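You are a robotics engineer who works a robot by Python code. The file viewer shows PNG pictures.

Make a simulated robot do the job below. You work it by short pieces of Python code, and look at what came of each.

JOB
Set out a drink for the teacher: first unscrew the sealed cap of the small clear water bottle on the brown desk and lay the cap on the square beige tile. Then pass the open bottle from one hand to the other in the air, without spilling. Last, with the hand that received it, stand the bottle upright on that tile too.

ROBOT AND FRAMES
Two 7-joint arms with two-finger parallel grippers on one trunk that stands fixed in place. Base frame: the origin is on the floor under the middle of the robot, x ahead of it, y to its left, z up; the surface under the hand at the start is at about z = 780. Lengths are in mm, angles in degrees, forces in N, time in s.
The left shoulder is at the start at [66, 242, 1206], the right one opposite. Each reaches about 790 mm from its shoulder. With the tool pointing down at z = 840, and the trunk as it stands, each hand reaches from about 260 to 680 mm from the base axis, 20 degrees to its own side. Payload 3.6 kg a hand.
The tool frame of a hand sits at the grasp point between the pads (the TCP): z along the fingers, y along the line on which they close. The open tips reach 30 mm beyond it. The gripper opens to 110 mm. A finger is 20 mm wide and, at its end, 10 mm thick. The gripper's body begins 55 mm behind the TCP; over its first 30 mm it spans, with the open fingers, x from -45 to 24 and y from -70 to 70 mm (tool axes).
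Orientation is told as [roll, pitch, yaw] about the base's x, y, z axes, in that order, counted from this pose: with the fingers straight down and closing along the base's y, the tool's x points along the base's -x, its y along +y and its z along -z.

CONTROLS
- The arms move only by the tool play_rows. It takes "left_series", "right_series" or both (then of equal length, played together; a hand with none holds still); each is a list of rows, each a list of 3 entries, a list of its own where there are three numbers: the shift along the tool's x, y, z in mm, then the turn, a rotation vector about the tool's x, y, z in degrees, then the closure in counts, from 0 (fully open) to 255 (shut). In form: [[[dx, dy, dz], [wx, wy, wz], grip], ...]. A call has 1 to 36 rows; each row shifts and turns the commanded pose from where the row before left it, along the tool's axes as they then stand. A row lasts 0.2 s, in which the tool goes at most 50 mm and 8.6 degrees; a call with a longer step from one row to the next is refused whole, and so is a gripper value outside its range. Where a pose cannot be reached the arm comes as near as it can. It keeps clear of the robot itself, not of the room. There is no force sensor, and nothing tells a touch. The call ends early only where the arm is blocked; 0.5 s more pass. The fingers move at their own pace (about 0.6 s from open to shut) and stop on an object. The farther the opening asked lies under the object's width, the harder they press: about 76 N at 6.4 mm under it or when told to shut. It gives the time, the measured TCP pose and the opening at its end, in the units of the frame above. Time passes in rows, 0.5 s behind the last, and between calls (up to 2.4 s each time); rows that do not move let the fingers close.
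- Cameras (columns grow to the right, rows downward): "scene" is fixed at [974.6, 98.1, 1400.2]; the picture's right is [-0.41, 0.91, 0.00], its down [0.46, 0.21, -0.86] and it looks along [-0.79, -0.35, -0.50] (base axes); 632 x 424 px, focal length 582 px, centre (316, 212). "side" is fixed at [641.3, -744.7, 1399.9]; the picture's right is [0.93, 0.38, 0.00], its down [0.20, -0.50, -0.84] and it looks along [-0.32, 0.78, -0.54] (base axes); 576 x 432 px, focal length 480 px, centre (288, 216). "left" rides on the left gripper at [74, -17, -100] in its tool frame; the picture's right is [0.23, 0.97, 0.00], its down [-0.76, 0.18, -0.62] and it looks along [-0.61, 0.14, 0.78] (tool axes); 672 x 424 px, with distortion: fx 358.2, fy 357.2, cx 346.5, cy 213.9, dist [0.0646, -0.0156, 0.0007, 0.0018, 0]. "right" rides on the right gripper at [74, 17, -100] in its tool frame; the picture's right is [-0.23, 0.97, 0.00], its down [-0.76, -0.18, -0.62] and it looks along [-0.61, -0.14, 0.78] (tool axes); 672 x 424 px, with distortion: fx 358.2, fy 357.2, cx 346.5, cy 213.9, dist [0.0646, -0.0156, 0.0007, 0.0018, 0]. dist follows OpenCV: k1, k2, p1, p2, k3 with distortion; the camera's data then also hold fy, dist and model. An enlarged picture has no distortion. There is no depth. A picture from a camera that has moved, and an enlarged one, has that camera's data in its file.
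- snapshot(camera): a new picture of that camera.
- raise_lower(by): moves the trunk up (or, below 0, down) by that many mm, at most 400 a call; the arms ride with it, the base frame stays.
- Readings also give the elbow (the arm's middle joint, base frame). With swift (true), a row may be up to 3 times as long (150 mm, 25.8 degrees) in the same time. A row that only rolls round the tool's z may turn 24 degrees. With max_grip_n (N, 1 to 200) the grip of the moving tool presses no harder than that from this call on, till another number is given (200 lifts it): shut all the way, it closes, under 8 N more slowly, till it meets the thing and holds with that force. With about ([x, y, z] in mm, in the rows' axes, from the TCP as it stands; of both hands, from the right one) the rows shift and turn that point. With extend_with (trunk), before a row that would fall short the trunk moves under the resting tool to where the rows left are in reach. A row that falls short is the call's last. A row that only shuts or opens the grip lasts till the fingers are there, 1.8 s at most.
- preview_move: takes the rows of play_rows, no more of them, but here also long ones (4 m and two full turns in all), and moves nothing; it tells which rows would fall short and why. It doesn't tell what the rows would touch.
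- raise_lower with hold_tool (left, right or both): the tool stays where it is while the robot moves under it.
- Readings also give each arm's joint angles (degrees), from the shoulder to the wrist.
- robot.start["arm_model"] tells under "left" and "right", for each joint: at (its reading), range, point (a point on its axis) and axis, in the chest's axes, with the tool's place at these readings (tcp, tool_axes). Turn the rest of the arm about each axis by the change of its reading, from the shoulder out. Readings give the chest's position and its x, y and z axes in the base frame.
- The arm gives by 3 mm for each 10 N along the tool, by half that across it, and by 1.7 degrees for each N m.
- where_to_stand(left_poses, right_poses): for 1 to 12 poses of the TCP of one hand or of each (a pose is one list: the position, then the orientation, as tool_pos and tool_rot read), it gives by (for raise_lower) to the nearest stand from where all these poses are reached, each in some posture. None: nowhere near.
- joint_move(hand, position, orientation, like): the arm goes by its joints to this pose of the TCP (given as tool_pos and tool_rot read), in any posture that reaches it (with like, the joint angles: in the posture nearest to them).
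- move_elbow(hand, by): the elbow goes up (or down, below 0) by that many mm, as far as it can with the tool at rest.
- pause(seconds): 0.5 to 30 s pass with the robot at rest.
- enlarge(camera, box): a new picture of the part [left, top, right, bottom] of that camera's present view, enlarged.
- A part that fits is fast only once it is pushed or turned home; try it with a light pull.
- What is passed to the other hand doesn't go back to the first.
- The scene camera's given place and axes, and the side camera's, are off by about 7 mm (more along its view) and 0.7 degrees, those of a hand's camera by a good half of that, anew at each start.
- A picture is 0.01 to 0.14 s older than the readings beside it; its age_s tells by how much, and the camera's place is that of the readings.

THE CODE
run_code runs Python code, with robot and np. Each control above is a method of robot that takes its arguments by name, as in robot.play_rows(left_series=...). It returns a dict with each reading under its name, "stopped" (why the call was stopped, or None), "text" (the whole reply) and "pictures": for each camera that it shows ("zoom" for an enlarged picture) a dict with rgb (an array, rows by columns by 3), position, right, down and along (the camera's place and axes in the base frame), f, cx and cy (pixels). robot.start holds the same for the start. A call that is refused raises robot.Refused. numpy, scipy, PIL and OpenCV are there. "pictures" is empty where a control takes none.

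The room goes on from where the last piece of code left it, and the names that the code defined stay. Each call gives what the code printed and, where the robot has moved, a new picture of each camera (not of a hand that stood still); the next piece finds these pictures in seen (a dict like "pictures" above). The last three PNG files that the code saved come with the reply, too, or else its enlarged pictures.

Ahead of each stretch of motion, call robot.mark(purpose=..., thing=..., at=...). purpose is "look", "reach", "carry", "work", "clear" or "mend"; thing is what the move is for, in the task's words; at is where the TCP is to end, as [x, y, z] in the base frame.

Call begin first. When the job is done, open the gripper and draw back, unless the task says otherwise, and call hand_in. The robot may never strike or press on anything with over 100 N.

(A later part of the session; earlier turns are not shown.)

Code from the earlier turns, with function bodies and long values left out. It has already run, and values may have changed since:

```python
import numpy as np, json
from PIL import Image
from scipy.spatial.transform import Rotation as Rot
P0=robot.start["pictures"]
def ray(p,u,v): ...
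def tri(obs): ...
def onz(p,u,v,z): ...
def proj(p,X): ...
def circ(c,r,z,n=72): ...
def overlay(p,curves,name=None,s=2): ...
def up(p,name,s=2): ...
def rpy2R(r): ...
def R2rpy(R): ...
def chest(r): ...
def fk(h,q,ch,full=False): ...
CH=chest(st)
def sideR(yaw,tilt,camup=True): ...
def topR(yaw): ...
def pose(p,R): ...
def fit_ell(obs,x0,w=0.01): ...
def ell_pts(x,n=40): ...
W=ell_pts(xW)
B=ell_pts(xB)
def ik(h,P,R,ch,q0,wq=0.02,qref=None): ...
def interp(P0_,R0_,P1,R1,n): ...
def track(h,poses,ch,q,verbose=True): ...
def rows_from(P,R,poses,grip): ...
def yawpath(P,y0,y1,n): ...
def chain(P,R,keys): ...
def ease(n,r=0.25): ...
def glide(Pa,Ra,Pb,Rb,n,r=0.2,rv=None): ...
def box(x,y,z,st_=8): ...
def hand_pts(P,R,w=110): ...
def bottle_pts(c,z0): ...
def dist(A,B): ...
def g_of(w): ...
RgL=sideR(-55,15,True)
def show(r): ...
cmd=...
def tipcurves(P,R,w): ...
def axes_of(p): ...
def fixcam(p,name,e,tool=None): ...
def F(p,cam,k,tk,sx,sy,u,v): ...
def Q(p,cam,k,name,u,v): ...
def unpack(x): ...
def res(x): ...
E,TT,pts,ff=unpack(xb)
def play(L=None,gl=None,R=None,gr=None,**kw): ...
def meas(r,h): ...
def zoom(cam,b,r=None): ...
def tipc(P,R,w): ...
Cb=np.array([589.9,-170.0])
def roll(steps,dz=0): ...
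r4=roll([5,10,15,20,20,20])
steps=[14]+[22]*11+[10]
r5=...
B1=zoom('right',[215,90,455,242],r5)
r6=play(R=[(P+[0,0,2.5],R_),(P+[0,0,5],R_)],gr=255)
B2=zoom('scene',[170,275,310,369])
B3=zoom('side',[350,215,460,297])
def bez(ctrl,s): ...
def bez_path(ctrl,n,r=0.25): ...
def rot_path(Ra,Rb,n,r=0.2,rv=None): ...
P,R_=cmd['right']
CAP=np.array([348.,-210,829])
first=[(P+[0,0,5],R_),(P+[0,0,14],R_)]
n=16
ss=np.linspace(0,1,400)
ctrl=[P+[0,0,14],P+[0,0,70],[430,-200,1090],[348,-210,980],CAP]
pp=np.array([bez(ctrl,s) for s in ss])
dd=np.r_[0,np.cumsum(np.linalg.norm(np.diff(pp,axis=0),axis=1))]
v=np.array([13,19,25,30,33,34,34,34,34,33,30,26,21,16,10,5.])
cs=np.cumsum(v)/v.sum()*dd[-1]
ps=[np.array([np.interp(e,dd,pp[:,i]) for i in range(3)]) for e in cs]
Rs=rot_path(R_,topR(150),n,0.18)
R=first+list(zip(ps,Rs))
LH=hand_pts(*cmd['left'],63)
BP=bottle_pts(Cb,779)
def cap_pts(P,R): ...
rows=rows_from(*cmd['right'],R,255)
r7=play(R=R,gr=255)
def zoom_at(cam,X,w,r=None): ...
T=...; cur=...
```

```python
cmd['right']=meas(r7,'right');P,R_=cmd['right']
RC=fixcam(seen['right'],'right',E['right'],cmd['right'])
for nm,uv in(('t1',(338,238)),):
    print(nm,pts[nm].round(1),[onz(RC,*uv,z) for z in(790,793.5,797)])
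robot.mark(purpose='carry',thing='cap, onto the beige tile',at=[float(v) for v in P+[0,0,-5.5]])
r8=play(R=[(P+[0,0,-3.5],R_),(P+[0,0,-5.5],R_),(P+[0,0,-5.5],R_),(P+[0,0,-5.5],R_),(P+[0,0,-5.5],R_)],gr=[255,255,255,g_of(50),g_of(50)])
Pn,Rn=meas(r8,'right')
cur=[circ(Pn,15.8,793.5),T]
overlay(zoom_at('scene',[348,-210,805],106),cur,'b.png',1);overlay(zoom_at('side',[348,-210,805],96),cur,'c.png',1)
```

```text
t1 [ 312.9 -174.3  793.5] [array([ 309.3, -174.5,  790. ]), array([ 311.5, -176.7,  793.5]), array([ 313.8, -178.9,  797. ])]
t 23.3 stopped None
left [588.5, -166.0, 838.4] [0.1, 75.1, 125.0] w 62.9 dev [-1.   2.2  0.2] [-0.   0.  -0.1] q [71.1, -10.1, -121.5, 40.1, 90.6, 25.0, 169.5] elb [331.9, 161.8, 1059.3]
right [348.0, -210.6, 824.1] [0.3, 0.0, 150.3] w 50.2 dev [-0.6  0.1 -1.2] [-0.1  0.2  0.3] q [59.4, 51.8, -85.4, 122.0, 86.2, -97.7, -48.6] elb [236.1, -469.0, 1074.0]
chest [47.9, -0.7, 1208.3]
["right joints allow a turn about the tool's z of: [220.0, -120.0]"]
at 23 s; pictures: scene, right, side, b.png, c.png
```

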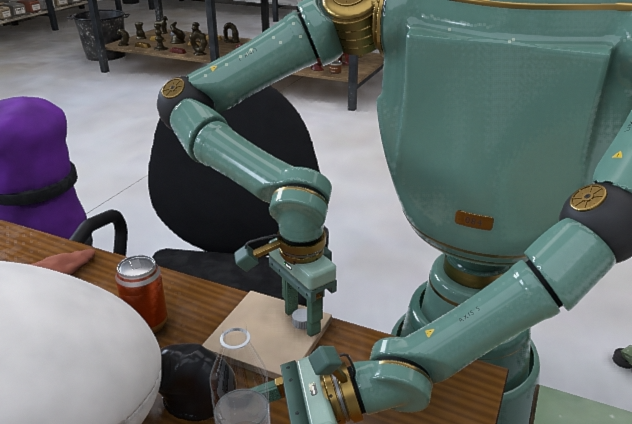

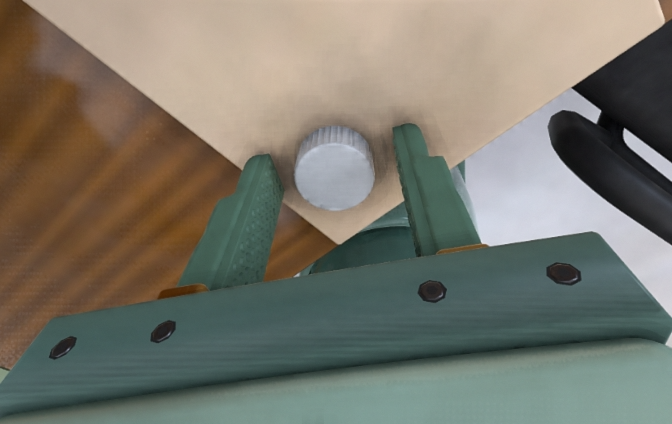

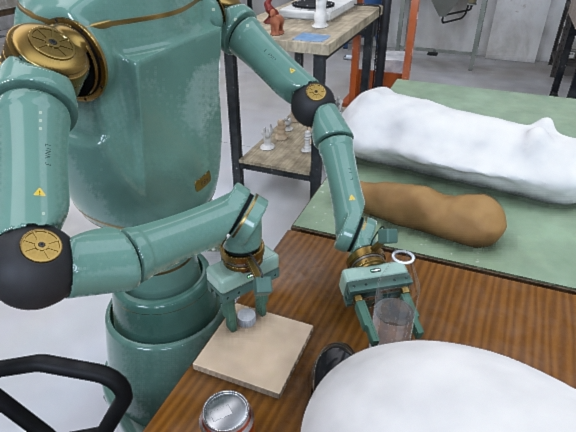

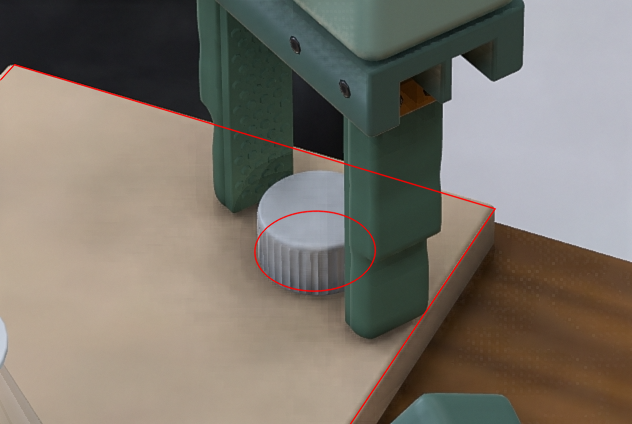

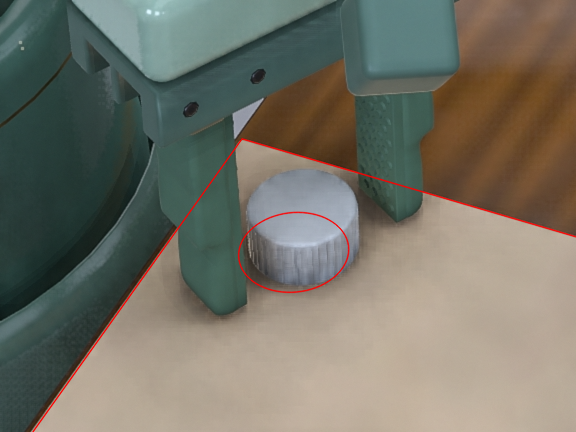

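```python
cmd['right']=meas(r8,'right');cmd['left']=(np.array([589.2,-167.3,838.3]),RgL)
PLn,RLn=cmd['left'];PRn,RRn=cmd['right']
base_in_L=RLn.T@(np.r_[Cb,780.]-PLn);print('bottle base in left tool',base_in_L.round(1))
H=np.array([435.,-115,855]);YL,YR=-78,82
RLh=sideR(YL,15,True);PLh=H-RLh@base_in_L
RRh=sideR(YR,12,False);hR=np.array([np.cos(np.radians(YR)),np.sin(np.radians(YR)),0])
PRh=H+[0,0,114]-3*hR;preR=PRh-90*RRh[:,2]
n=17
L=list(zip(bez_path([PLn,PLn+[0,0,55],PLh+[60,-15,0],PLh],n,0.3),[RLn]*2+rot_path(RLn,RLh,n-2,0.3)))
R=[(PRn+[0,0,7],RRn),(PRn+[0,0,21],RRn)]
ctrl=[PRn+[0,0,21],PRn+[0,0,90],preR+[-25,-10,0],preR]
pp=np.array([bez(ctrl,s) for s in ss]);dd=np.r_[0,np.cumsum(np.linalg.norm(np.diff(pp,axis=0),axis=1))]
v=np.array([16,17,17,17,16,15,14,13,12,11,9,8,6,4,2.]);cs=np.cumsum(v)/v.sum()*dd[-1]
R+=list(zip([np.array([np.interp(e,dd,pp[:,i]) for i in range(3)]) for e in cs],rot_path(RRn,RRh,n-2,0.17)))
gr=[g_of(50)]*2+list(np.linspace(g_of(55),g_of(100),6))+[g_of(100)]*(n-8)
def bot_at(P,R_): 
    b=P+R_@base_in_L;return bottle_pts(b[:2],b[2])
CANP=np.vstack([circ((442,-440),34,z) for z in range(780,900,8)]);CAPP=np.vstack([circ((348,-210),16,z) for z in(793,800,808)])
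print('hands',[dist(hand_pts(*a,63),hand_pts(*b,100)) for a,b in zip(L,R)])
print('R-bottle',[dist(bot_at(*a),hand_pts(*b,100)) for a,b in zip(L,R)])
for nm,X in(('white',W),('black',B),('can',CANP),('cap',CAPP)):
    print(nm,min(dist(hand_pts(*b,110*(1-g/255)),X) for b,g in zip(R,gr)),min(dist(np.vstack([bot_at(*a),hand_pts(*a,63)]),X) for a in L))
print('grasp',dist(hand_pts(PLh,RLh,63),hand_pts(PRh,RRh,100)),dist(hand_pts(PLh,RLh,100),hand_pts(PRh,RRh,63)),dist(bot_at(PLh,RLh),hand_pts(PRh,RRh,100)))
rl=rows_from(*cmd['left'],L,255);rr=rows_from(*cmd['right'],R,gr)
print(max(np.linalg.norm(r[1]) for r in rr),max(np.linalg.norm(r[0]) for r in rr),max(np.linalg.norm(r[0]) for r in rl))
PLACE=np.array([394.,-257,792.5]);RRp=sideR(55,12,False);hP=np.array([np.cos(np.radians(55)),np.sin(np.radians(55)),0]);PRp=PLACE+[0,0,114]-3*hP
R_more=chain(*R[-1],[(PRh,RRh,3),(PRh,RRh,3),(PRp+[0,0,30],RRp,6),(PRp,RRp,2),(PRp-90*RRp[:,2],RRp,3)])
L_more=chain(*L[-1],[(PLh,RLh,3),(PLh-100*RLh[:,2],RLh,3),(PLh-100*RLh[:,2],RLh,11)])
print(robot.preview_move(left_series=rows_from(*cmd['left'],L+L_more,255),right_series=rows_from(*cmd['right'],R+R_more,0))['text'])
q,o=track('left',L,CH,np.array(r8['left_joint angles']));print(np.array([a for a,_ in o]).round(0)[::4])
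q,o=track('right',R+R_more,CH,np.array(r8['right_joint angles']));print(np.array([a for a,_ in o]).round(0)[::4])
```

```text
bottle base in left tool [-55.6   1.   17.6]
hands [75.0, 75.0, 74.0, 72.8, 71.7, 64.6, 51.6, 40.4, 32.3, 39.8, 41.1, 48.1, 58.6, 71.8, 66.3, 64.1, 63.4]
R-bottle [115.1, 114.8, 113.9, 111.8, 111.3, 101.2, 85.2, 74.6, 58.7, 39.7, 23.4, 13.5, 18.6, 27.1, 36.6, 43.4, 45.8]
white 84.0 76.1
black 87.0 36.2
can 56.1 219.7
cap 8.4 93.6
grasp 6.4 11.4 18.1
8.038991899558104 16.31060839303417 16.361469541817993
every row is in reach
left q [  85.   16. -122.   96.   97.   24.  148.] maxerr 0.0 elbow [ 364.  303. 1127.] wrist [397.  67. 963.] reach 445
[[  71.  -10. -121.   40.   91.   25.  170.]
 [  77.   -3. -119.   58.  107.   24.  151.]
 [  83.    7. -121.   79.  109.   26.  144.]
 [  85.   14. -122.   92.  102.   25.  145.]
 [  85.   16. -122.   96.   97.   24.  148.]]
right q [-40.  59.  18. 113. 163. -49. -94.] maxerr 0.0 elbow [ -28. -513. 1081.] wrist [ 235. -484.  965.] reach 380
[[  60.   52.  -85.  123.   87.  -98.  -48.]
 [  65.   59.  -79.  125.  103.  -94.  -50.]
 [  62.   67.  -69.  117.  127.  -77.  -62.]
 [  53.   70.  -62.  110.  151.  -63.  -73.]
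 [  34.   68.  -47.  107.  163.  -55.  -78.]
 [  41.   56.  -56.  108.  147.  -43.  -72.]
 [  29.   64.  -48.  114.  151.  -35.  -82.]
 [ -17.   68.   -9.  118.  163.  -28. -101.]
 [ -33.   62.    8.  114.  163.  -42.  -98.]]
at 23 s; pictures: scene, side
```

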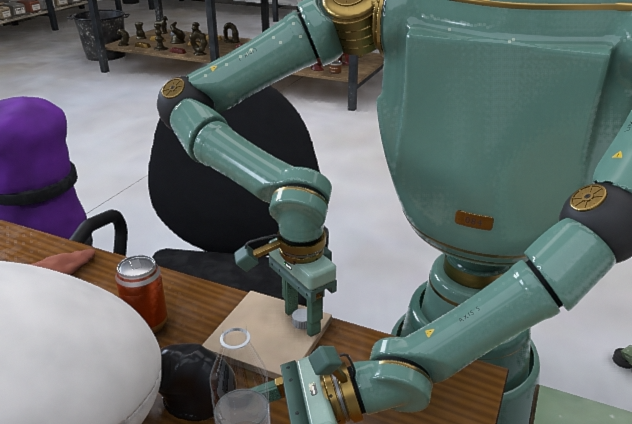

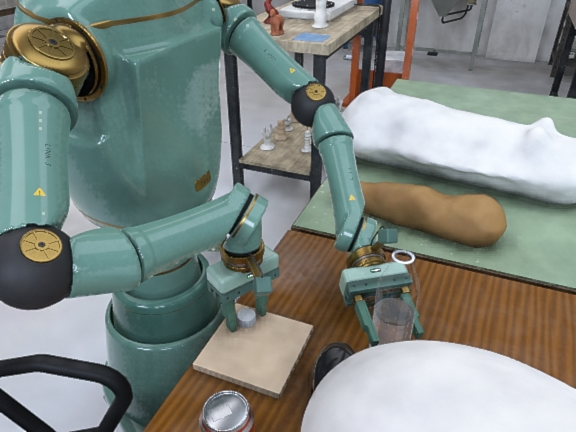

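```python
H=np.array([435.,-110,855]);YL,YR=-88,82
RLh=sideR(YL,15,True);PLh=H-RLh@base_in_L
PRh=H+[0,0,116]-4*hR;preR=PRh-90*RRh[:,2]
n=17;nl=17;lag=4
L=[(PLn,RLn)]*lag+list(zip(bez_path([PLn,PLn+[0,0,55],PLh+[70,0,0],PLh],nl,0.3),[RLn]*2+rot_path(RLn,RLh,nl-2,0.3)))
R=[(PRn+[0,0,7],RRn),(PRn+[0,0,21],RRn)]
ctrl=[PRn+[0,0,21],PRn+[0,0,90],preR+[-35,-15,0],preR]
pp=np.array([bez(ctrl,s) for s in ss]);dd=np.r_[0,np.cumsum(np.linalg.norm(np.diff(pp,axis=0),axis=1))]
v=np.array([16,17,17,17,16,15,14,13,12,11,10,9,8,7,6,5,4,3,1.5]);cs=np.cumsum(v)/v.sum()*dd[-1]
Rs=rot_path(RRn,RRh,15,0.17)+[RRh]*4
R+=list(zip([np.array([np.interp(e,dd,pp[:,i]) for i in range(3)]) for e in cs],Rs))
gr=[g_of(50)]*2+list(np.linspace(g_of(55),g_of(92),6));gr+=[g_of(92)]*(len(R)-len(gr))
print(len(L),len(R))
hh=[dist(hand_pts(*a,63),hand_pts(*b,92)) for a,b in zip(L,R)];rb=[dist(bot_at(*a),hand_pts(*b,92)) for a,b in zip(L,R)]
print('hands',hh);print('R-bottle',rb)
for nm,X in(('white',W),('black',B),('can',CANP),('cap',CAPP)):
    print(nm,min(dist(hand_pts(*b,110*(1-g/255)),X) for b,g in zip(R,gr)),min(dist(np.vstack([bot_at(*a),hand_pts(*a,63)]),X) for a in L))
print('grasp',dist(hand_pts(PLh,RLh,63),hand_pts(PRh,RRh,92)),dist(hand_pts(PLh,RLh,92),hand_pts(PRh,RRh,63)))
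PRp=PLACE+[0,0,116]-4*hP
R_more=chain(*R[-1],[(PRh,RRh,2),(PRh,RRh,2),(PRp+[0,0,30],RRp,6),(PRp,RRp,2),(PRp-90*RRp[:,2],RRp,3)])
L_more=chain(*L[-1],[(PLh,RLh,2),(PLh-100*RLh[:,2],RLh,2),(PLh-100*RLh[:,2],RLh,11)])
pv=robot.preview_move(left_series=rows_from(*cmd['left'],L+L_more,255),right_series=rows_from(*cmd['right'],R+R_more,0))['text'];print(pv)
r9=None
if pv=='every row is in reach' and min(hh)>35 and min(rb)>30:
    robot.mark(purpose='carry',thing='open water bottle, to the meeting of the hands',at=[float(v) for v in PLh])
    r9=play(L,255,R,gr)
```

```text
21 21
hands [75.1, 75.8, 78.1, 82.9, 86.8, 82.4, 77.7, 72.7, 66.2, 58.1, 53.8, 58.5, 64.9, 60.4, 61.7, 66.9, 74.1, 72.9, 68.5, 66.4, 65.7]
R-bottle [115.1, 115.5, 117.6, 121.4, 127.1, 133.4, 127.5, 119.9, 111.9, 104.8, 86.8, 69.9, 53.5, 40.6, 34.8, 35.2, 36.0, 38.1, 41.2, 43.2, 44.1]
white 92.7 76.1
black 87.6 36.0
can 55.4 222.1
cap 8.4 96.9
grasp 17.2 19.5
every row is in reach
t 27.9 stopped None
left [434.7, -105.4, 913.3] [-0.7, 75.0, 91.2] w 62.9 dev [-1.2  2.   0. ] [ 0.  -0.2 -0.1] q [99.2, 3.9, -143.7, 89.9, 74.5, 44.9, 172.4] elb [381.6, 244.3, 1191.9]
right [422.8, -203.6, 990.8] [-0.8, -78.0, 82.9] w 92.5 dev [ 0.6 -2.5  1.1] [-0.  -0.2  0.1] q [29.7, 65.0, -40.0, 107.8, 158.4, -57.2, -73.4] elb [144.6, -515.7, 1073.8]
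chest [48.1, -1.0, 1208.3]
["left joints allow a turn about the tool's z of: [360.0, 0.0]", "right joints allow a turn about the tool's z of: [250.0, -180.0]"]
at 28 s; pictures: scene, right, left, side
```

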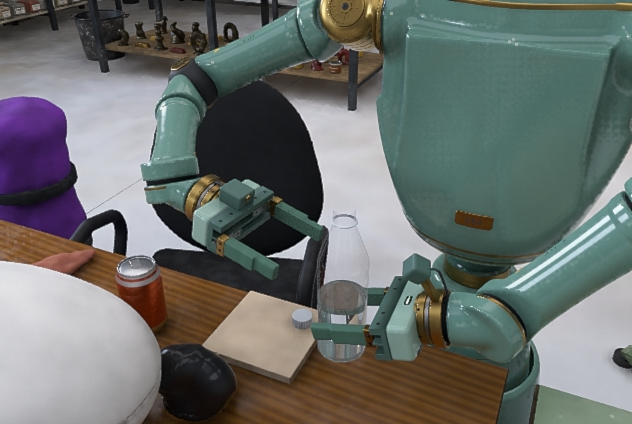

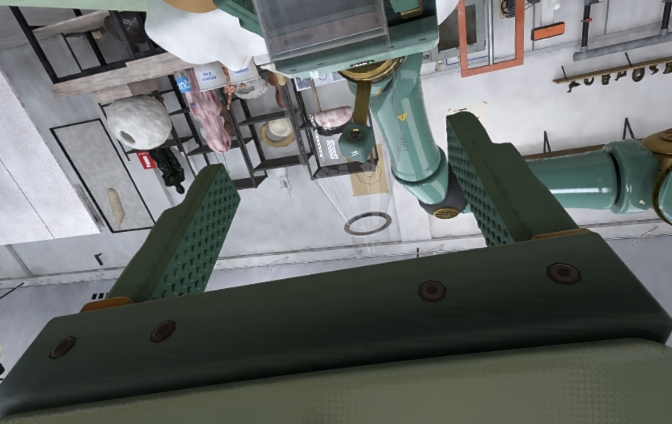

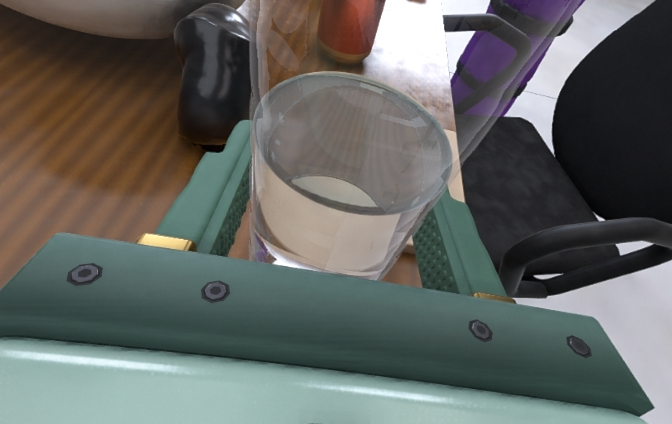

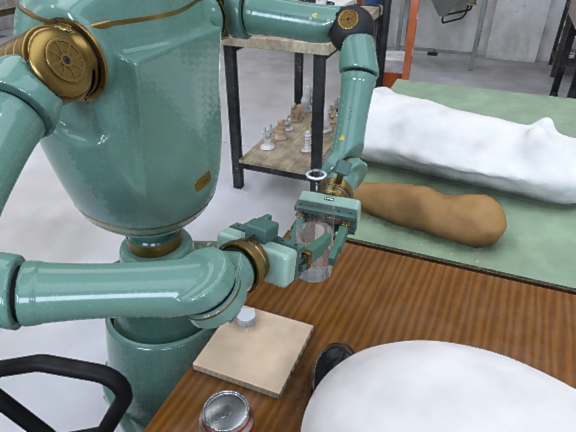

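```python
PLm,RLm=meas(r9,'left');b=PLm+RLm@base_in_L;print(b.round(1))
cur=[circ(b,31.5,b[2]),circ(b,31,b[2]+87),circ(b,16,b[2]+195),circ(b,31.5,b[2]+116)]+tipc(*meas(r9,'right'),92.5)+tipc(PLm,RLm,63)
overlay(zoom_at('scene',b+[0,0,100],270),cur,'a.png');overlay(zoom_at('side',b+[0,0,100],180),cur,'b.png')
overlay(zoom('right',[150,0,550,252],r9),cur,'c.png')
```

```text
[ 434. -108.  855.]
at 28 s; pictures: a.png, b.png, c.png
```

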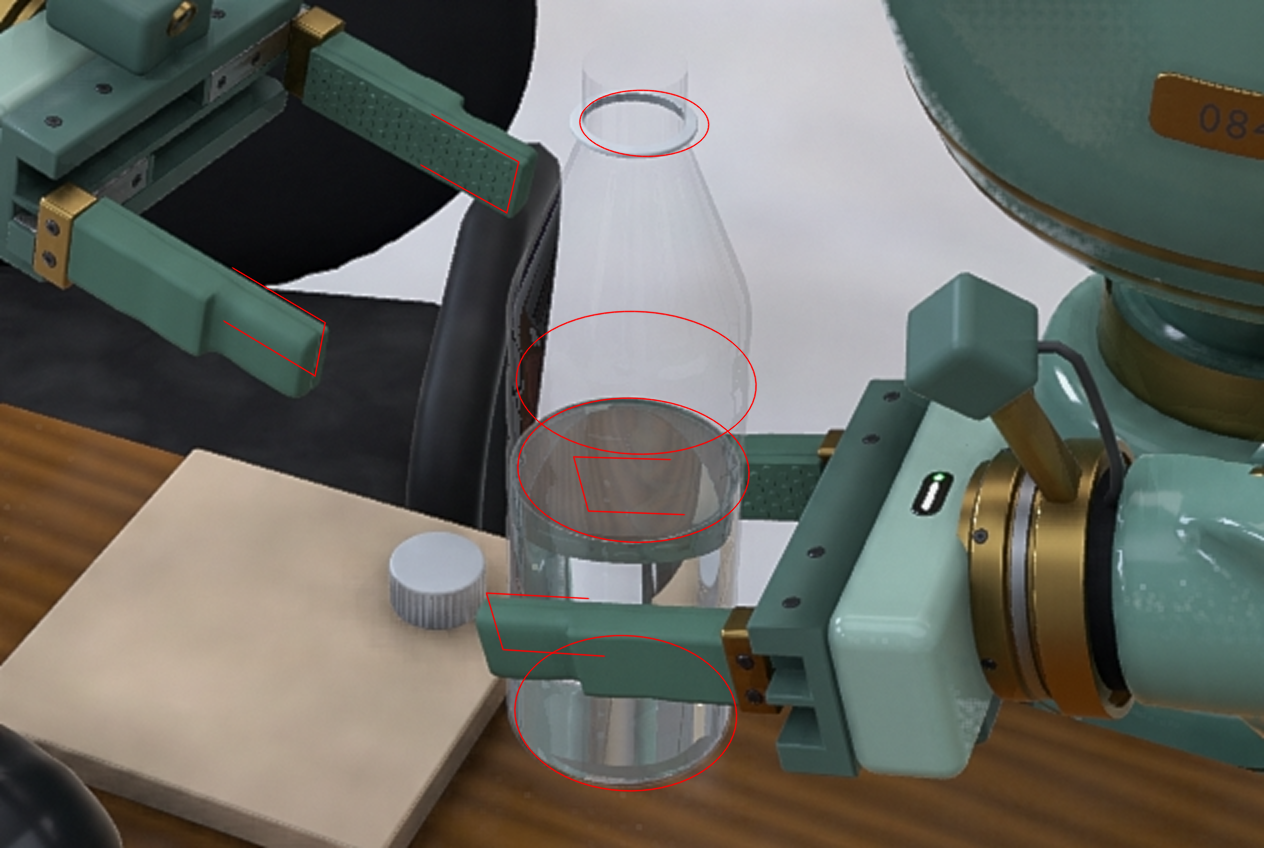

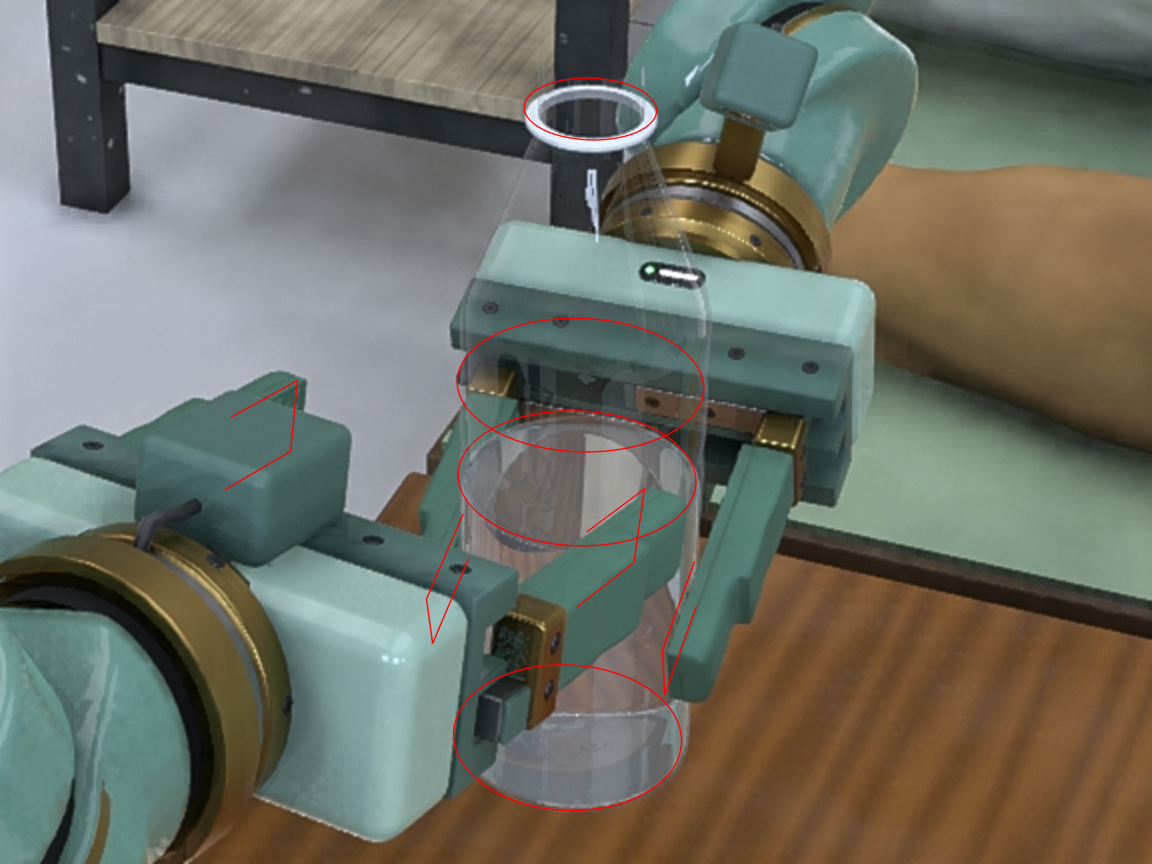

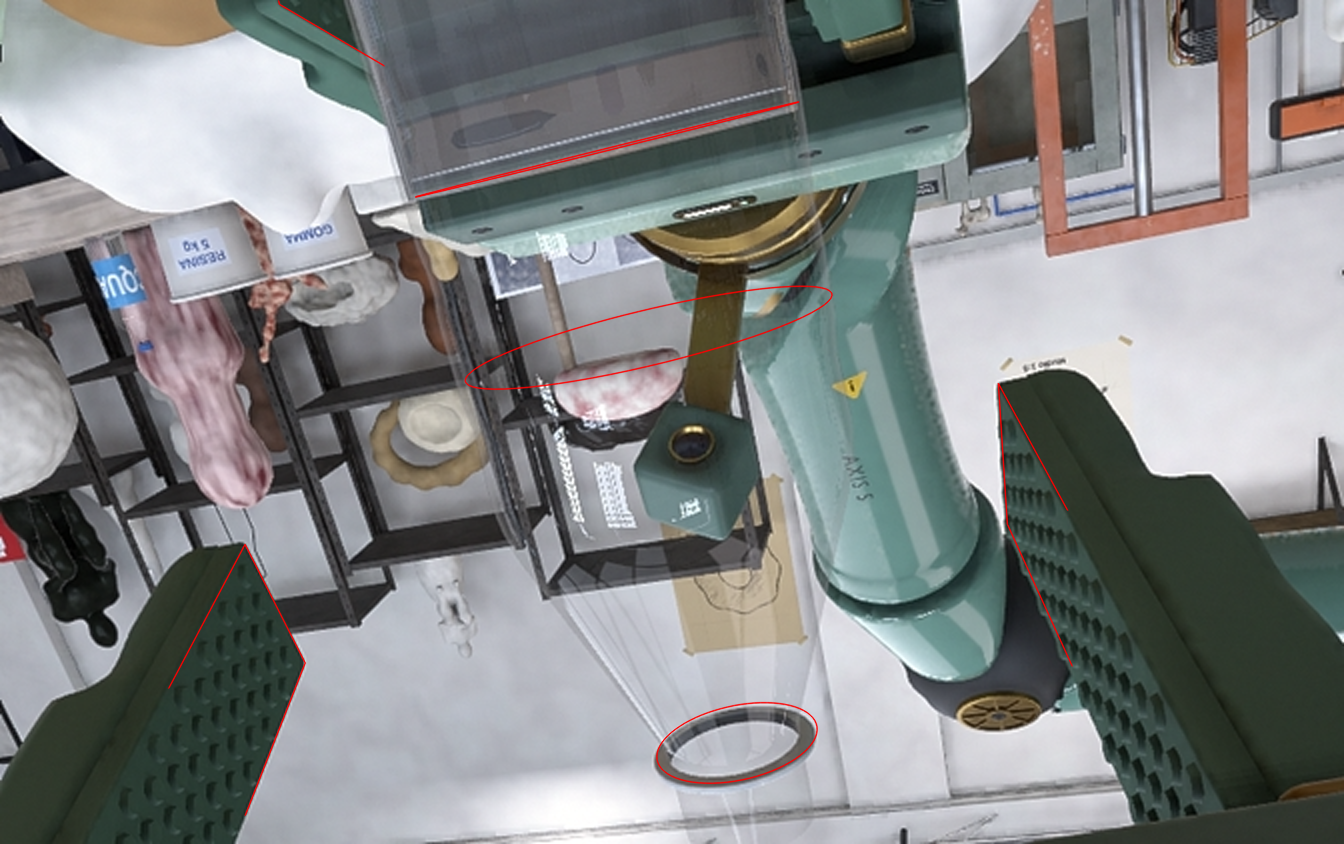

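```python
Hb=np.array([434.8,-110.,855.5]);PRh=Hb+[0,0,116]-4*hR
cmd['right']=(meas(r9,'right')[0]+[0,0.5,-0.3],RRh);cmd['left']=(PLm,RLh)
R=glide(*cmd['right'],PRh,RRh,7,0.3);R+=[R[-1]]*5
robot.mark(purpose='reach',thing='open water bottle in the left hand',at=[float(v) for v in PRh])
r10=play(R=R,gr=[g_of(92)]*7+[255]*5,max_grip_n=30)
cur=[circ(Hb,31.5,Hb[2]),circ(Hb,16,Hb[2]+195)]+tipc(*meas(r10,'right'),r10['right_width'])
overlay(zoom_at('scene',Hb+[0,0,100],270),cur,'a.png');overlay(zoom_at('side',Hb+[0,0,100],180),cur,'b.png')
```

```text
t 32.2 stopped None
left [434.5, -106.7, 913.6] [-1.0, 74.9, 91.1] w 62.9 dev [-0.2 -1.3  0.3] [ 0.1 -0.3  0.1] q [99.1, 3.7, -143.7, 89.6, 74.5, 44.8, 172.5] elb [379.9, 243.7, 1191.5]
right [434.6, -113.3, 970.9] [0.3, -78.2, 81.7] w 63.3 dev [ 0.4  0.7 -0.6] [ 0.2  0.  -0. ] q [32.0, 50.1, -42.6, 108.6, 136.4, -50.0, -61.3] elb [174.9, -468.8, 1021.4]
chest [47.3, -1.2, 1210.5]
["right joints allow a turn about the tool's z of: [260.0, -140.0]"]
at 32 s; pictures: scene, right, side, a.png, b.png
```

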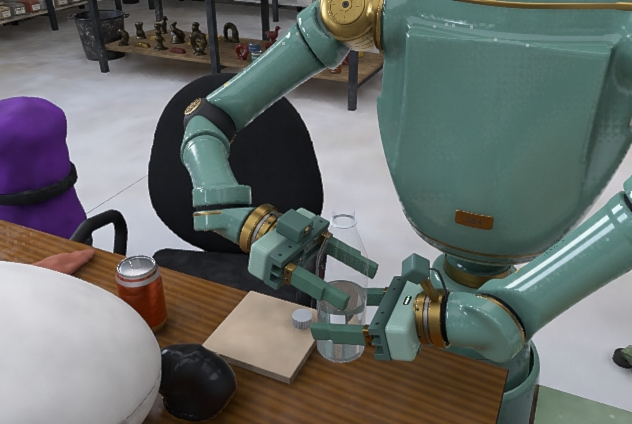

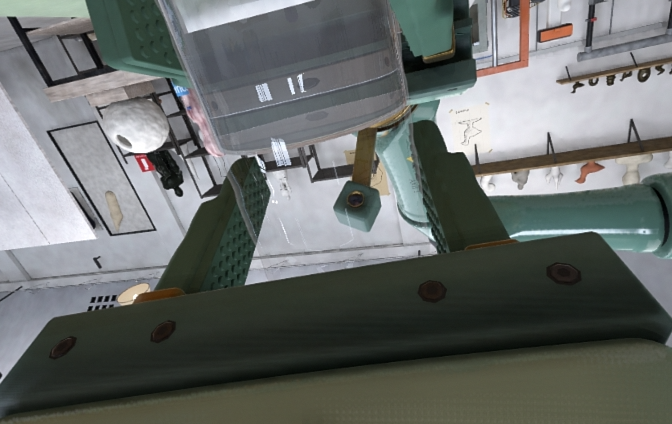

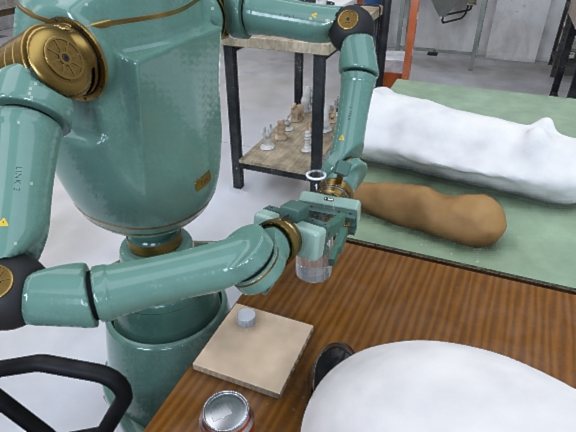

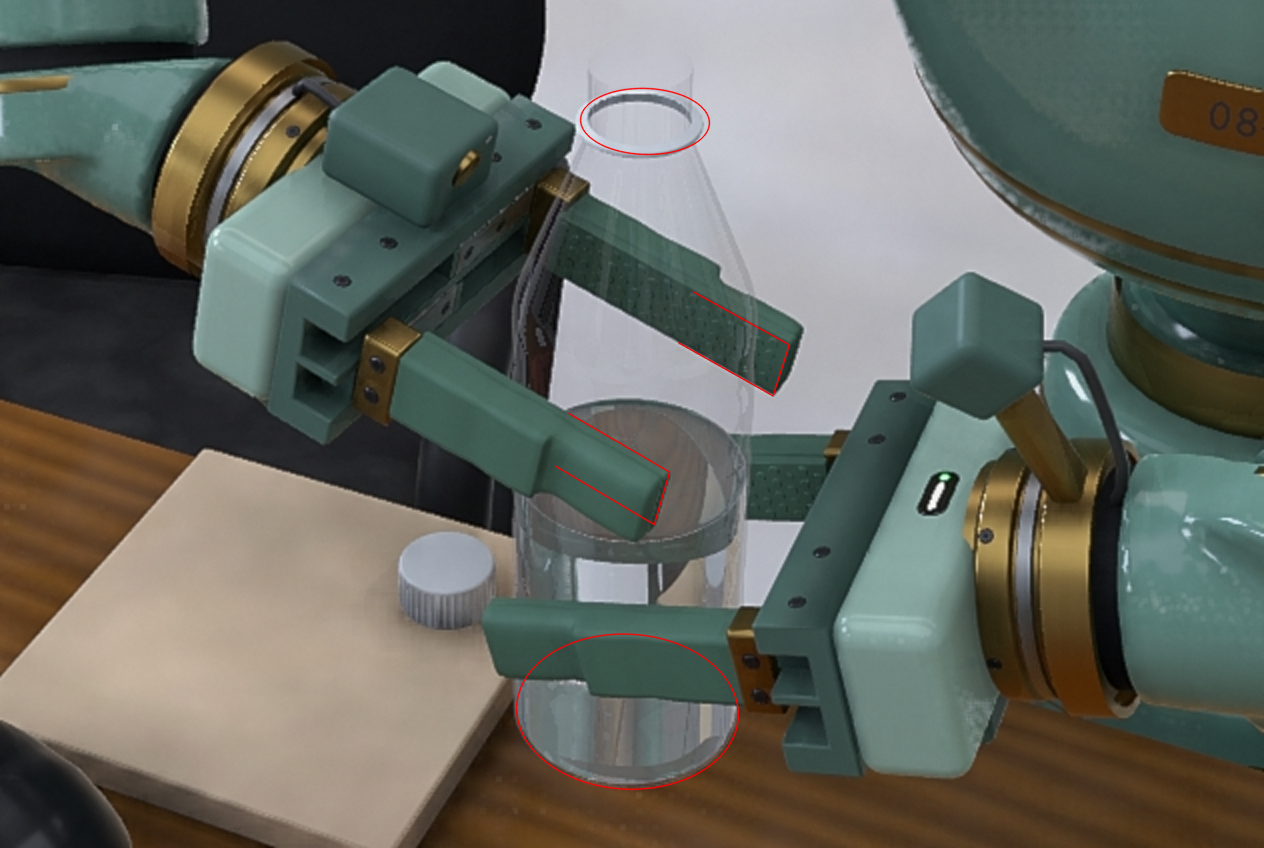

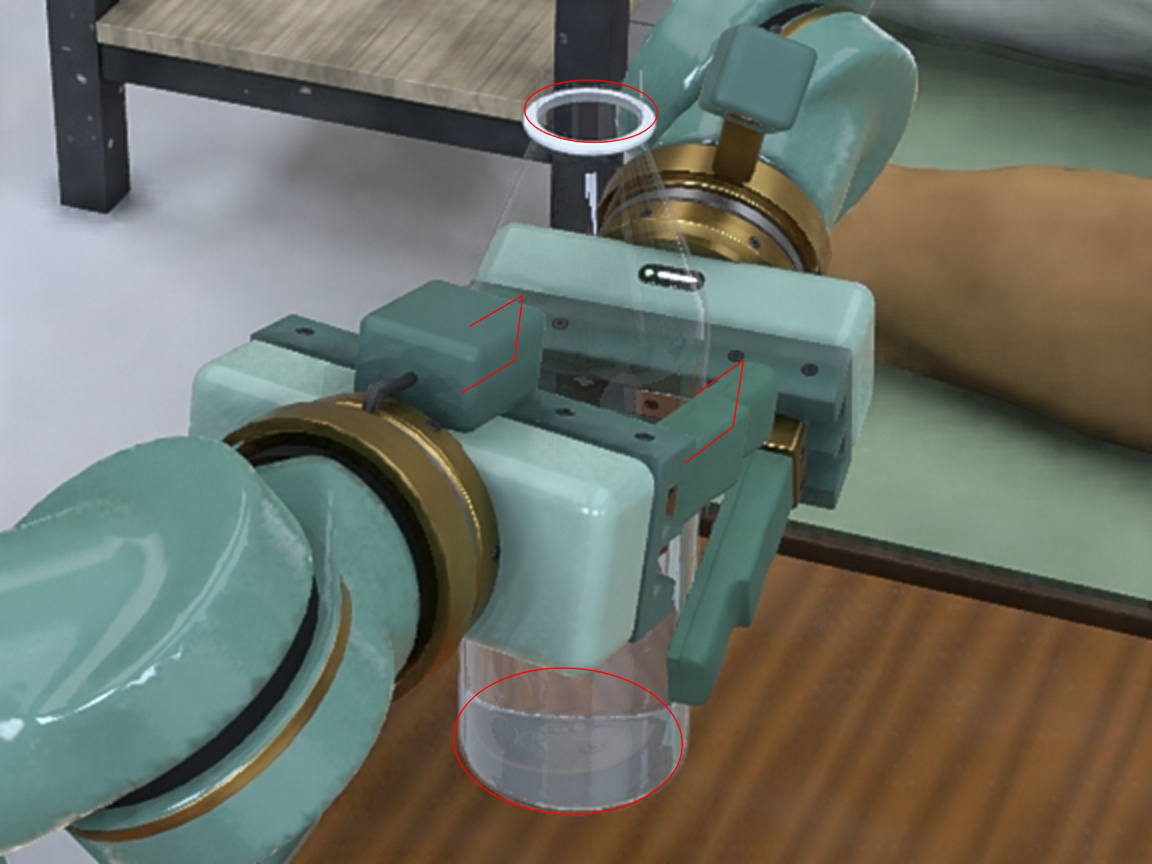

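```python
cmd['left']=(meas(r10,'left')[0],RLh);cmd['right']=(meas(r10,'right')[0],RRh)
PLn,_=cmd['left'];PRn,_=cmd['right']
base_in_R=RRh.T@(Hb-PRn);print(base_in_R.round(1))
outL=PLn-135*RLh[:,2]
L=[(PLn,RLh)]*2+glide(PLn,RLh,outL,RLh,7,0.3)
print([dist(hand_pts(*a,110),hand_pts(PRn,RRh,63)) for a in L])
PLACE=np.array([396.,-259,792.5]);PRp=PLACE-RRp@base_in_R
n=13
R=list(zip(bez_path([PRn,PRn+[-8,-60,0],PRp+[0,0,62],PRp+[0,0,7]],n,0.3),rot_path(RRh,RRp,n-2,0.3)+[RRp]*2))
def botR(P,R_):
    b=P+R_@base_in_R;return bottle_pts(b[:2],b[2])
cl={nm:(min(dist(hand_pts(*b,63),X) for b in R),min(dist(botR(*b),X) for b in R)) for nm,X in(('white',W),('black',B),('can',CANP),('cap',CAPP))};print(cl)
print(np.array([a[0]+a[1]@base_in_R for a in R]).round(0))
pv=robot.preview_move(right_series=rows_from(*cmd['right'],R+chain(*R[-1],[(PRp,RRp,1),(PRp-90*RRp[:,2],RRp,3)]),255))['text'];print(pv)
r12=None
if pv=='every row is in reach' and min(min(v) for v in cl.values())>15:
    robot.mark(purpose='clear',thing='water bottle (left hand lets go)',at=[float(v) for v in outL])
    r11=play(L,0)
    if r11 and r11['stopped'] is None and r11['right_width']>60:
        robot.mark(purpose='carry',thing='open water bottle, to the beige tile',at=[float(v) for v in PRp])
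        r12=play(R=R,gr=255)
        Pn,Rn=meas(r12,'right');b=Pn+Rn@base_in_R;print(b.round(1))
        cur=[circ(b,31.5,b[2]),circ(b,16,b[2]+194),T]
        overlay(zoom_at('scene',b+[0,0,100],260),cur,'a.png');overlay(zoom_at('side',b+[0,0,100],220),cur,'b.png')
```

```text
[112.2   0.3  27.2]
[19.2, 19.2, 25.2, 27.5, 27.4, 30.7, 49.5, 66.5, 72.1]
{'white': (110.7, 134.2), 'black': (74.7, 65.5), 'can': (41.4, 120.8), 'cap': (85.4, 20.2)}
[[ 434. -113.  855.]
 [ 433. -120.  855.]
 [ 431. -132.  855.]
 [ 428. -150.  855.]
 [ 423. -169.  854.]
 [ 418. -188.  852.]
 [ 413. -207.  848.]
 [ 407. -225.  843.]
 [ 402. -241.  834.]
 [ 398. -253.  821.]
 [ 396. -258.  810.]
 [ 396. -259.  802.]
 [ 396. -259.  800.]]
every row is in reach
PREVIEW: left hand would fall short: row 7, 9 (row 7: joint 3, 7 at its end (1 is at the shoulder); short by 19.0 mm and 1.0 degrees; another posture of the arm reaches the last pose; with extend_with the robot looks for a place from which the rows are in reach)
at 32 s; pictures: scene, side
```

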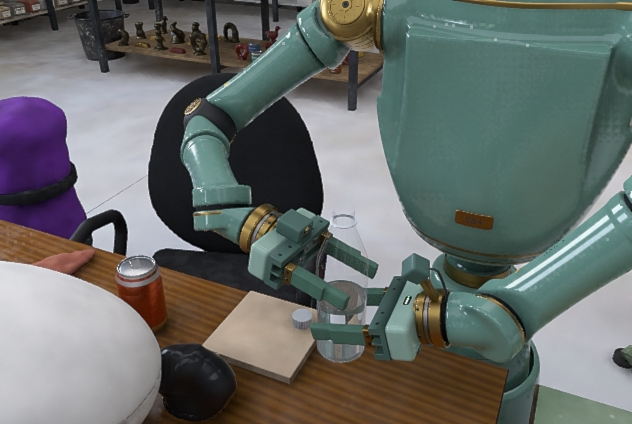

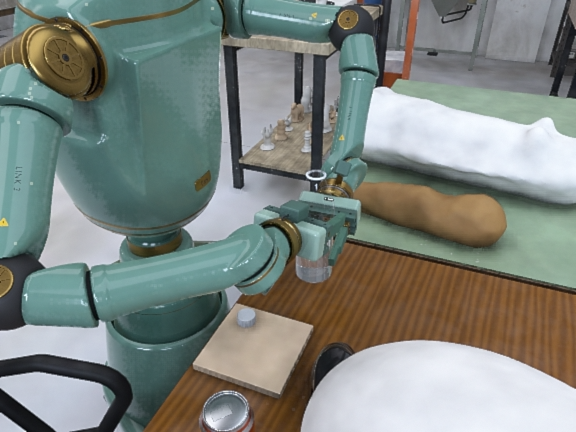

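```python
best=None
for d,ro in((125,14),(125,22),(105,14),(85,0)):
    outL=PLn-d*RLh[:,2];e=ease(7,0.3)
    fr=np.clip((e-0.25)/0.75,0,1)
    L=[(PLn,RLh)]*2+[(PLn-d*s*RLh[:,2],RLh@Rot.from_euler('z',ro*f,degrees=True).as_matrix()) for s,f in zip(e,fr)]
    pv=robot.preview_move(left_series=rows_from(*cmd['left'],L,0))['text']
    c1=[dist(hand_pts(*a,110),hand_pts(PRn,RRh,63)) for a in L];c2=[dist(hand_pts(*a,110),botR(PRn,RRh)) for a in L]
    print(d,ro,pv,min(c1),min(c2))
    if pv=='every row is in reach' and min(c1)>15 and min(c2)>15: best=L;break
r12=None
if best:
    robot.mark(purpose='clear',thing='water bottle (left hand lets go)',at=[float(v) for v in outL])
    r11=play(best,0)
    if r11 and r11['stopped'] is None and r11['right_width']>60:
        robot.mark(purpose='carry',thing='open water bottle, to the beige tile',at=[float(v) for v in PRp])
        r12=play(R=R,gr=255)
        Pn,Rn=meas(r12,'right');b=Pn+Rn@base_in_R;print(b.round(1))
        cur=[circ(b,31.5,b[2]),circ(b,16,b[2]+194),T]
        overlay(zoom_at('scene',b+[0,0,100],300),cur,'a.png');overlay(zoom_at('side',b+[0,0,100],220),cur,'b.png')
```

```text
125 14 every row is in reach 19.2 18.4
t 34.9 stopped None
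left [429.7, 14.7, 944.3] [-42.6, 69.5, 47.5] w 109.7 dev [-0.6  0.7 -1.7] [-0.1 -0.2 -0.1] q [106.4, 24.0, -147.4, 103.5, 57.3, 46.3, 163.2] elb [354.9, 356.8, 1229.7]
right [434.4, -111.7, 969.8] [0.5, -78.1, 81.4] w 63.3 dev [-0.2  1.6 -1.1] [ 0.1  0.1 -0.1] q [31.9, 50.0, -42.7, 108.4, 136.4, -50.0, -61.3] elb [176.2, -470.2, 1019.0]
chest [47.2, -1.1, 1210.8]
["left joints allow a turn about the tool's z of: [360.0, 0.0]"]
t 37.8 stopped None
left [429.6, 14.4, 944.2] [-42.5, 69.4, 47.7] w 109.7 dev [-0.7  0.4 -1.8] [ 0.  -0.2  0. ] q [106.4, 24.0, -147.4, 103.5, 57.3, 46.4, 163.3] elb [354.9, 356.8, 1229.7]
right [393.7, -259.9, 913.3] [-1.4, -78.3, 56.5] w 63.3 dev [-0.6  1.9 -1.6] [ 0.1 -0.4  0.1] q [-16.0, 54.8, -4.0, 113.6, 143.3, -37.7, -83.7] elb [20.1, -495.0, 1028.1]
chest [47.2, -1.2, 1210.7]
["right joints allow a turn about the tool's z of: [270.0, -130.0]"]
[ 396.2 -256.9  797.9]
at 38 s; pictures: scene, right, left, side, a.png, b.png
```

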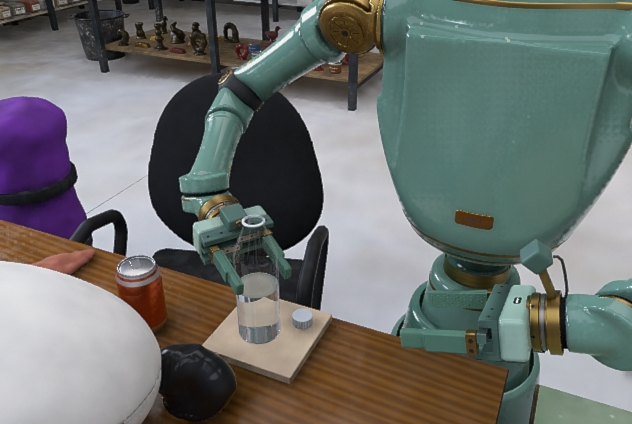

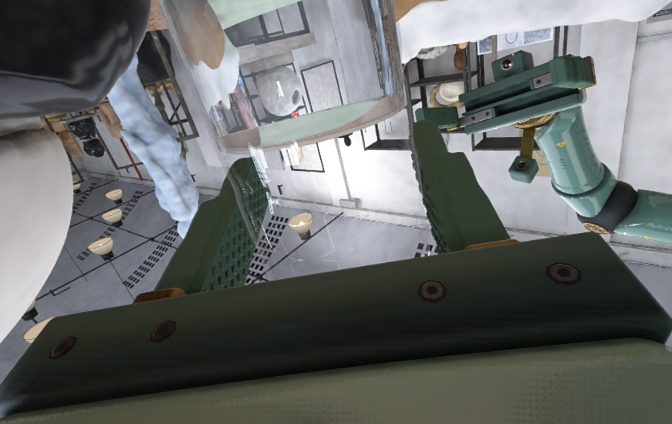

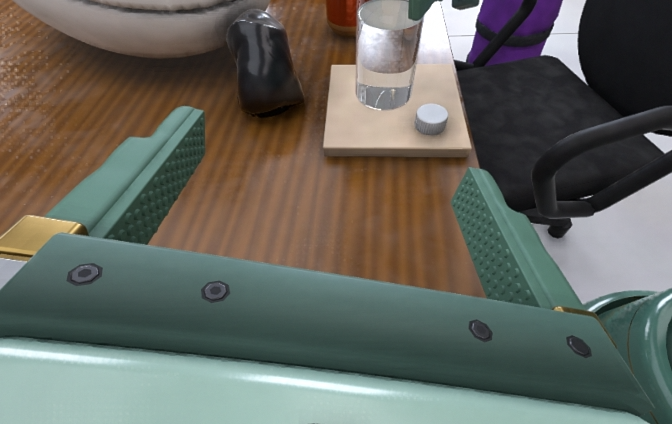

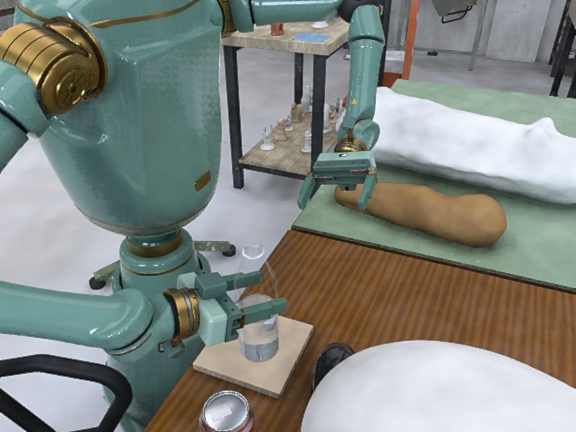

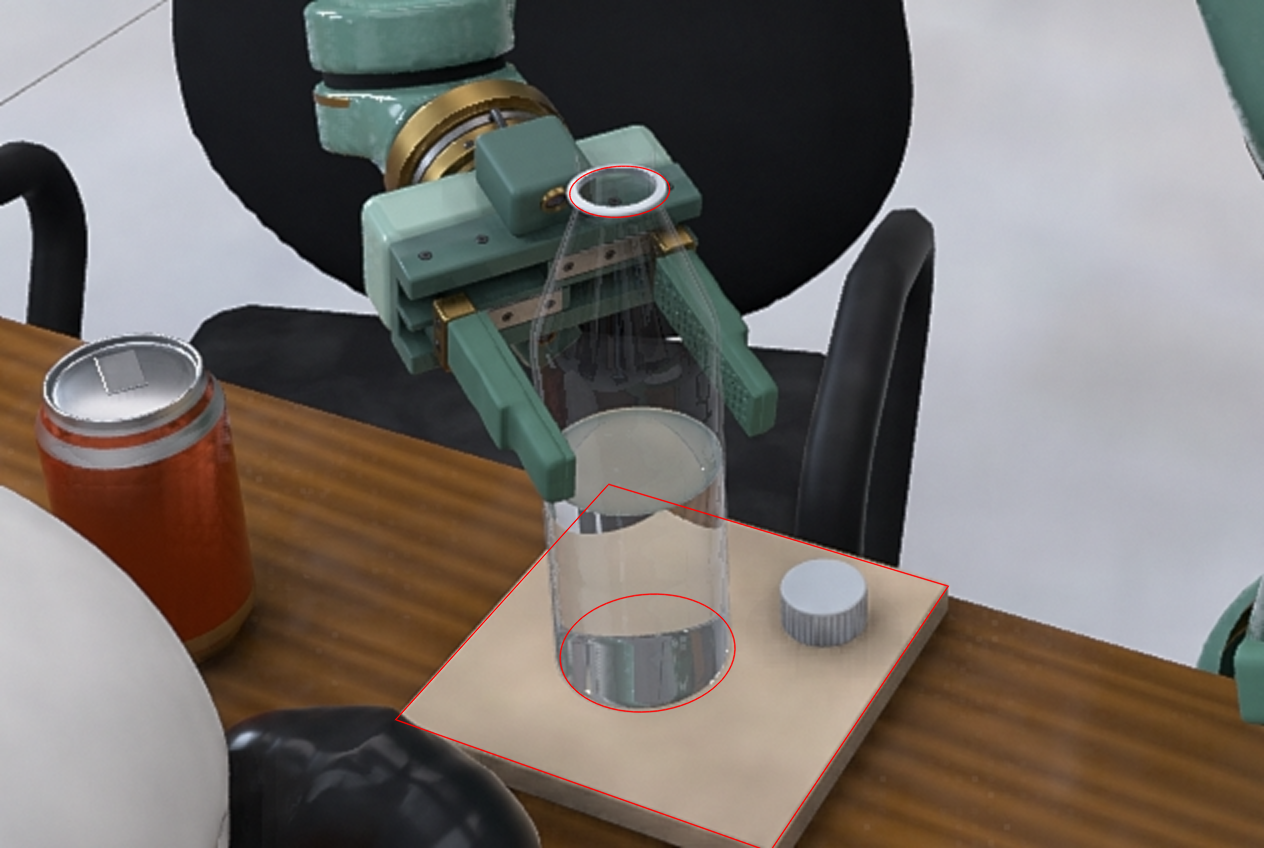

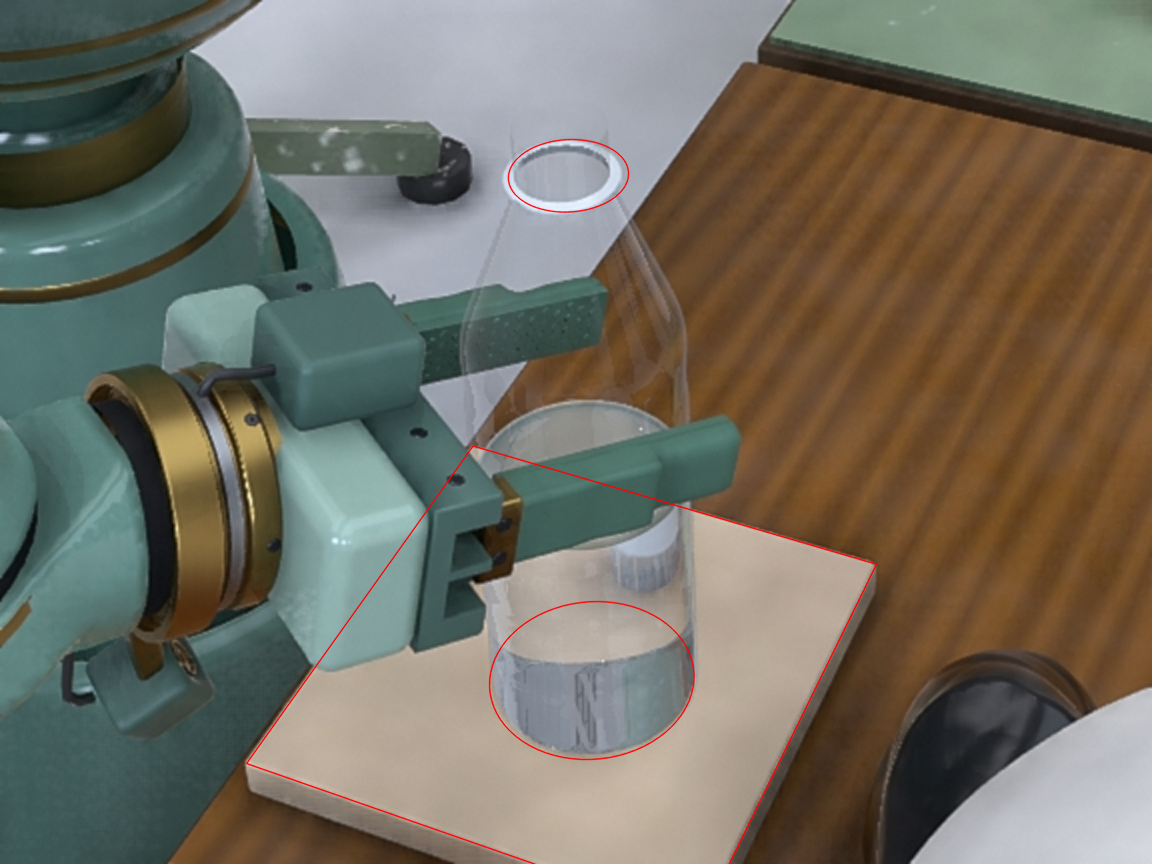

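```python
cmd['right']=(meas(r12,'right')[0],RRp);Pn=cmd['right'][0]
before=zoom_at('side',b+[0,0,100],220);lb=robot.enlarge(camera='left',box=[315,40,475,140])['pictures']['zoom']
robot.mark(purpose='carry',thing='open water bottle, onto the beige tile',at=[float(v) for v in Pn+[0,0,-6.5]])
r13=play(R=[(Pn+[0,0,-3],RRp),(Pn+[0,0,-5.2],RRp),(Pn+[0,0,-6.5],RRp)],gr=255)
Pn,Rn=meas(r13,'right');b2=Pn+Rn@base_in_R;print(b2.round(1))
cur=[circ(b2,31.5,792.5),circ(b2,16,792.5+194),T]
overlay(zoom_at('scene',b+[0,0,100],300),cur,'a.png')
la=robot.enlarge(camera='left',box=[315,40,475,140])['pictures']['zoom']
Image.fromarray(np.hstack([lb['rgb'],la['rgb']])).save('b.png')
```

```text
t 38.6 stopped None
left [429.2, 14.8, 944.3] [-42.6, 69.4, 47.5] w 109.7 dev [-1.1  0.8 -1.7] [ 0.  -0.3 -0.1] q [106.3, 24.0, -147.4, 103.4, 57.3, 46.4, 163.3] elb [354.9, 356.8, 1229.7]
right [394.6, -260.2, 911.4] [-0.7, -78.3, 55.7] w 63.3 dev [ 0.9 -0.3  4.6] [ 0.2 -0.3  0. ] q [-15.7, 54.5, -4.2, 113.0, 143.4, -38.2, -83.7] elb [23.4, -495.7, 1029.4]
chest [47.2, -0.3, 1209.5]
["right joints allow a turn about the tool's z of: [270.0, -120.0]"]
[ 396.9 -257.   796. ]
at 39 s; pictures: scene, side, a.png, b.png
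```

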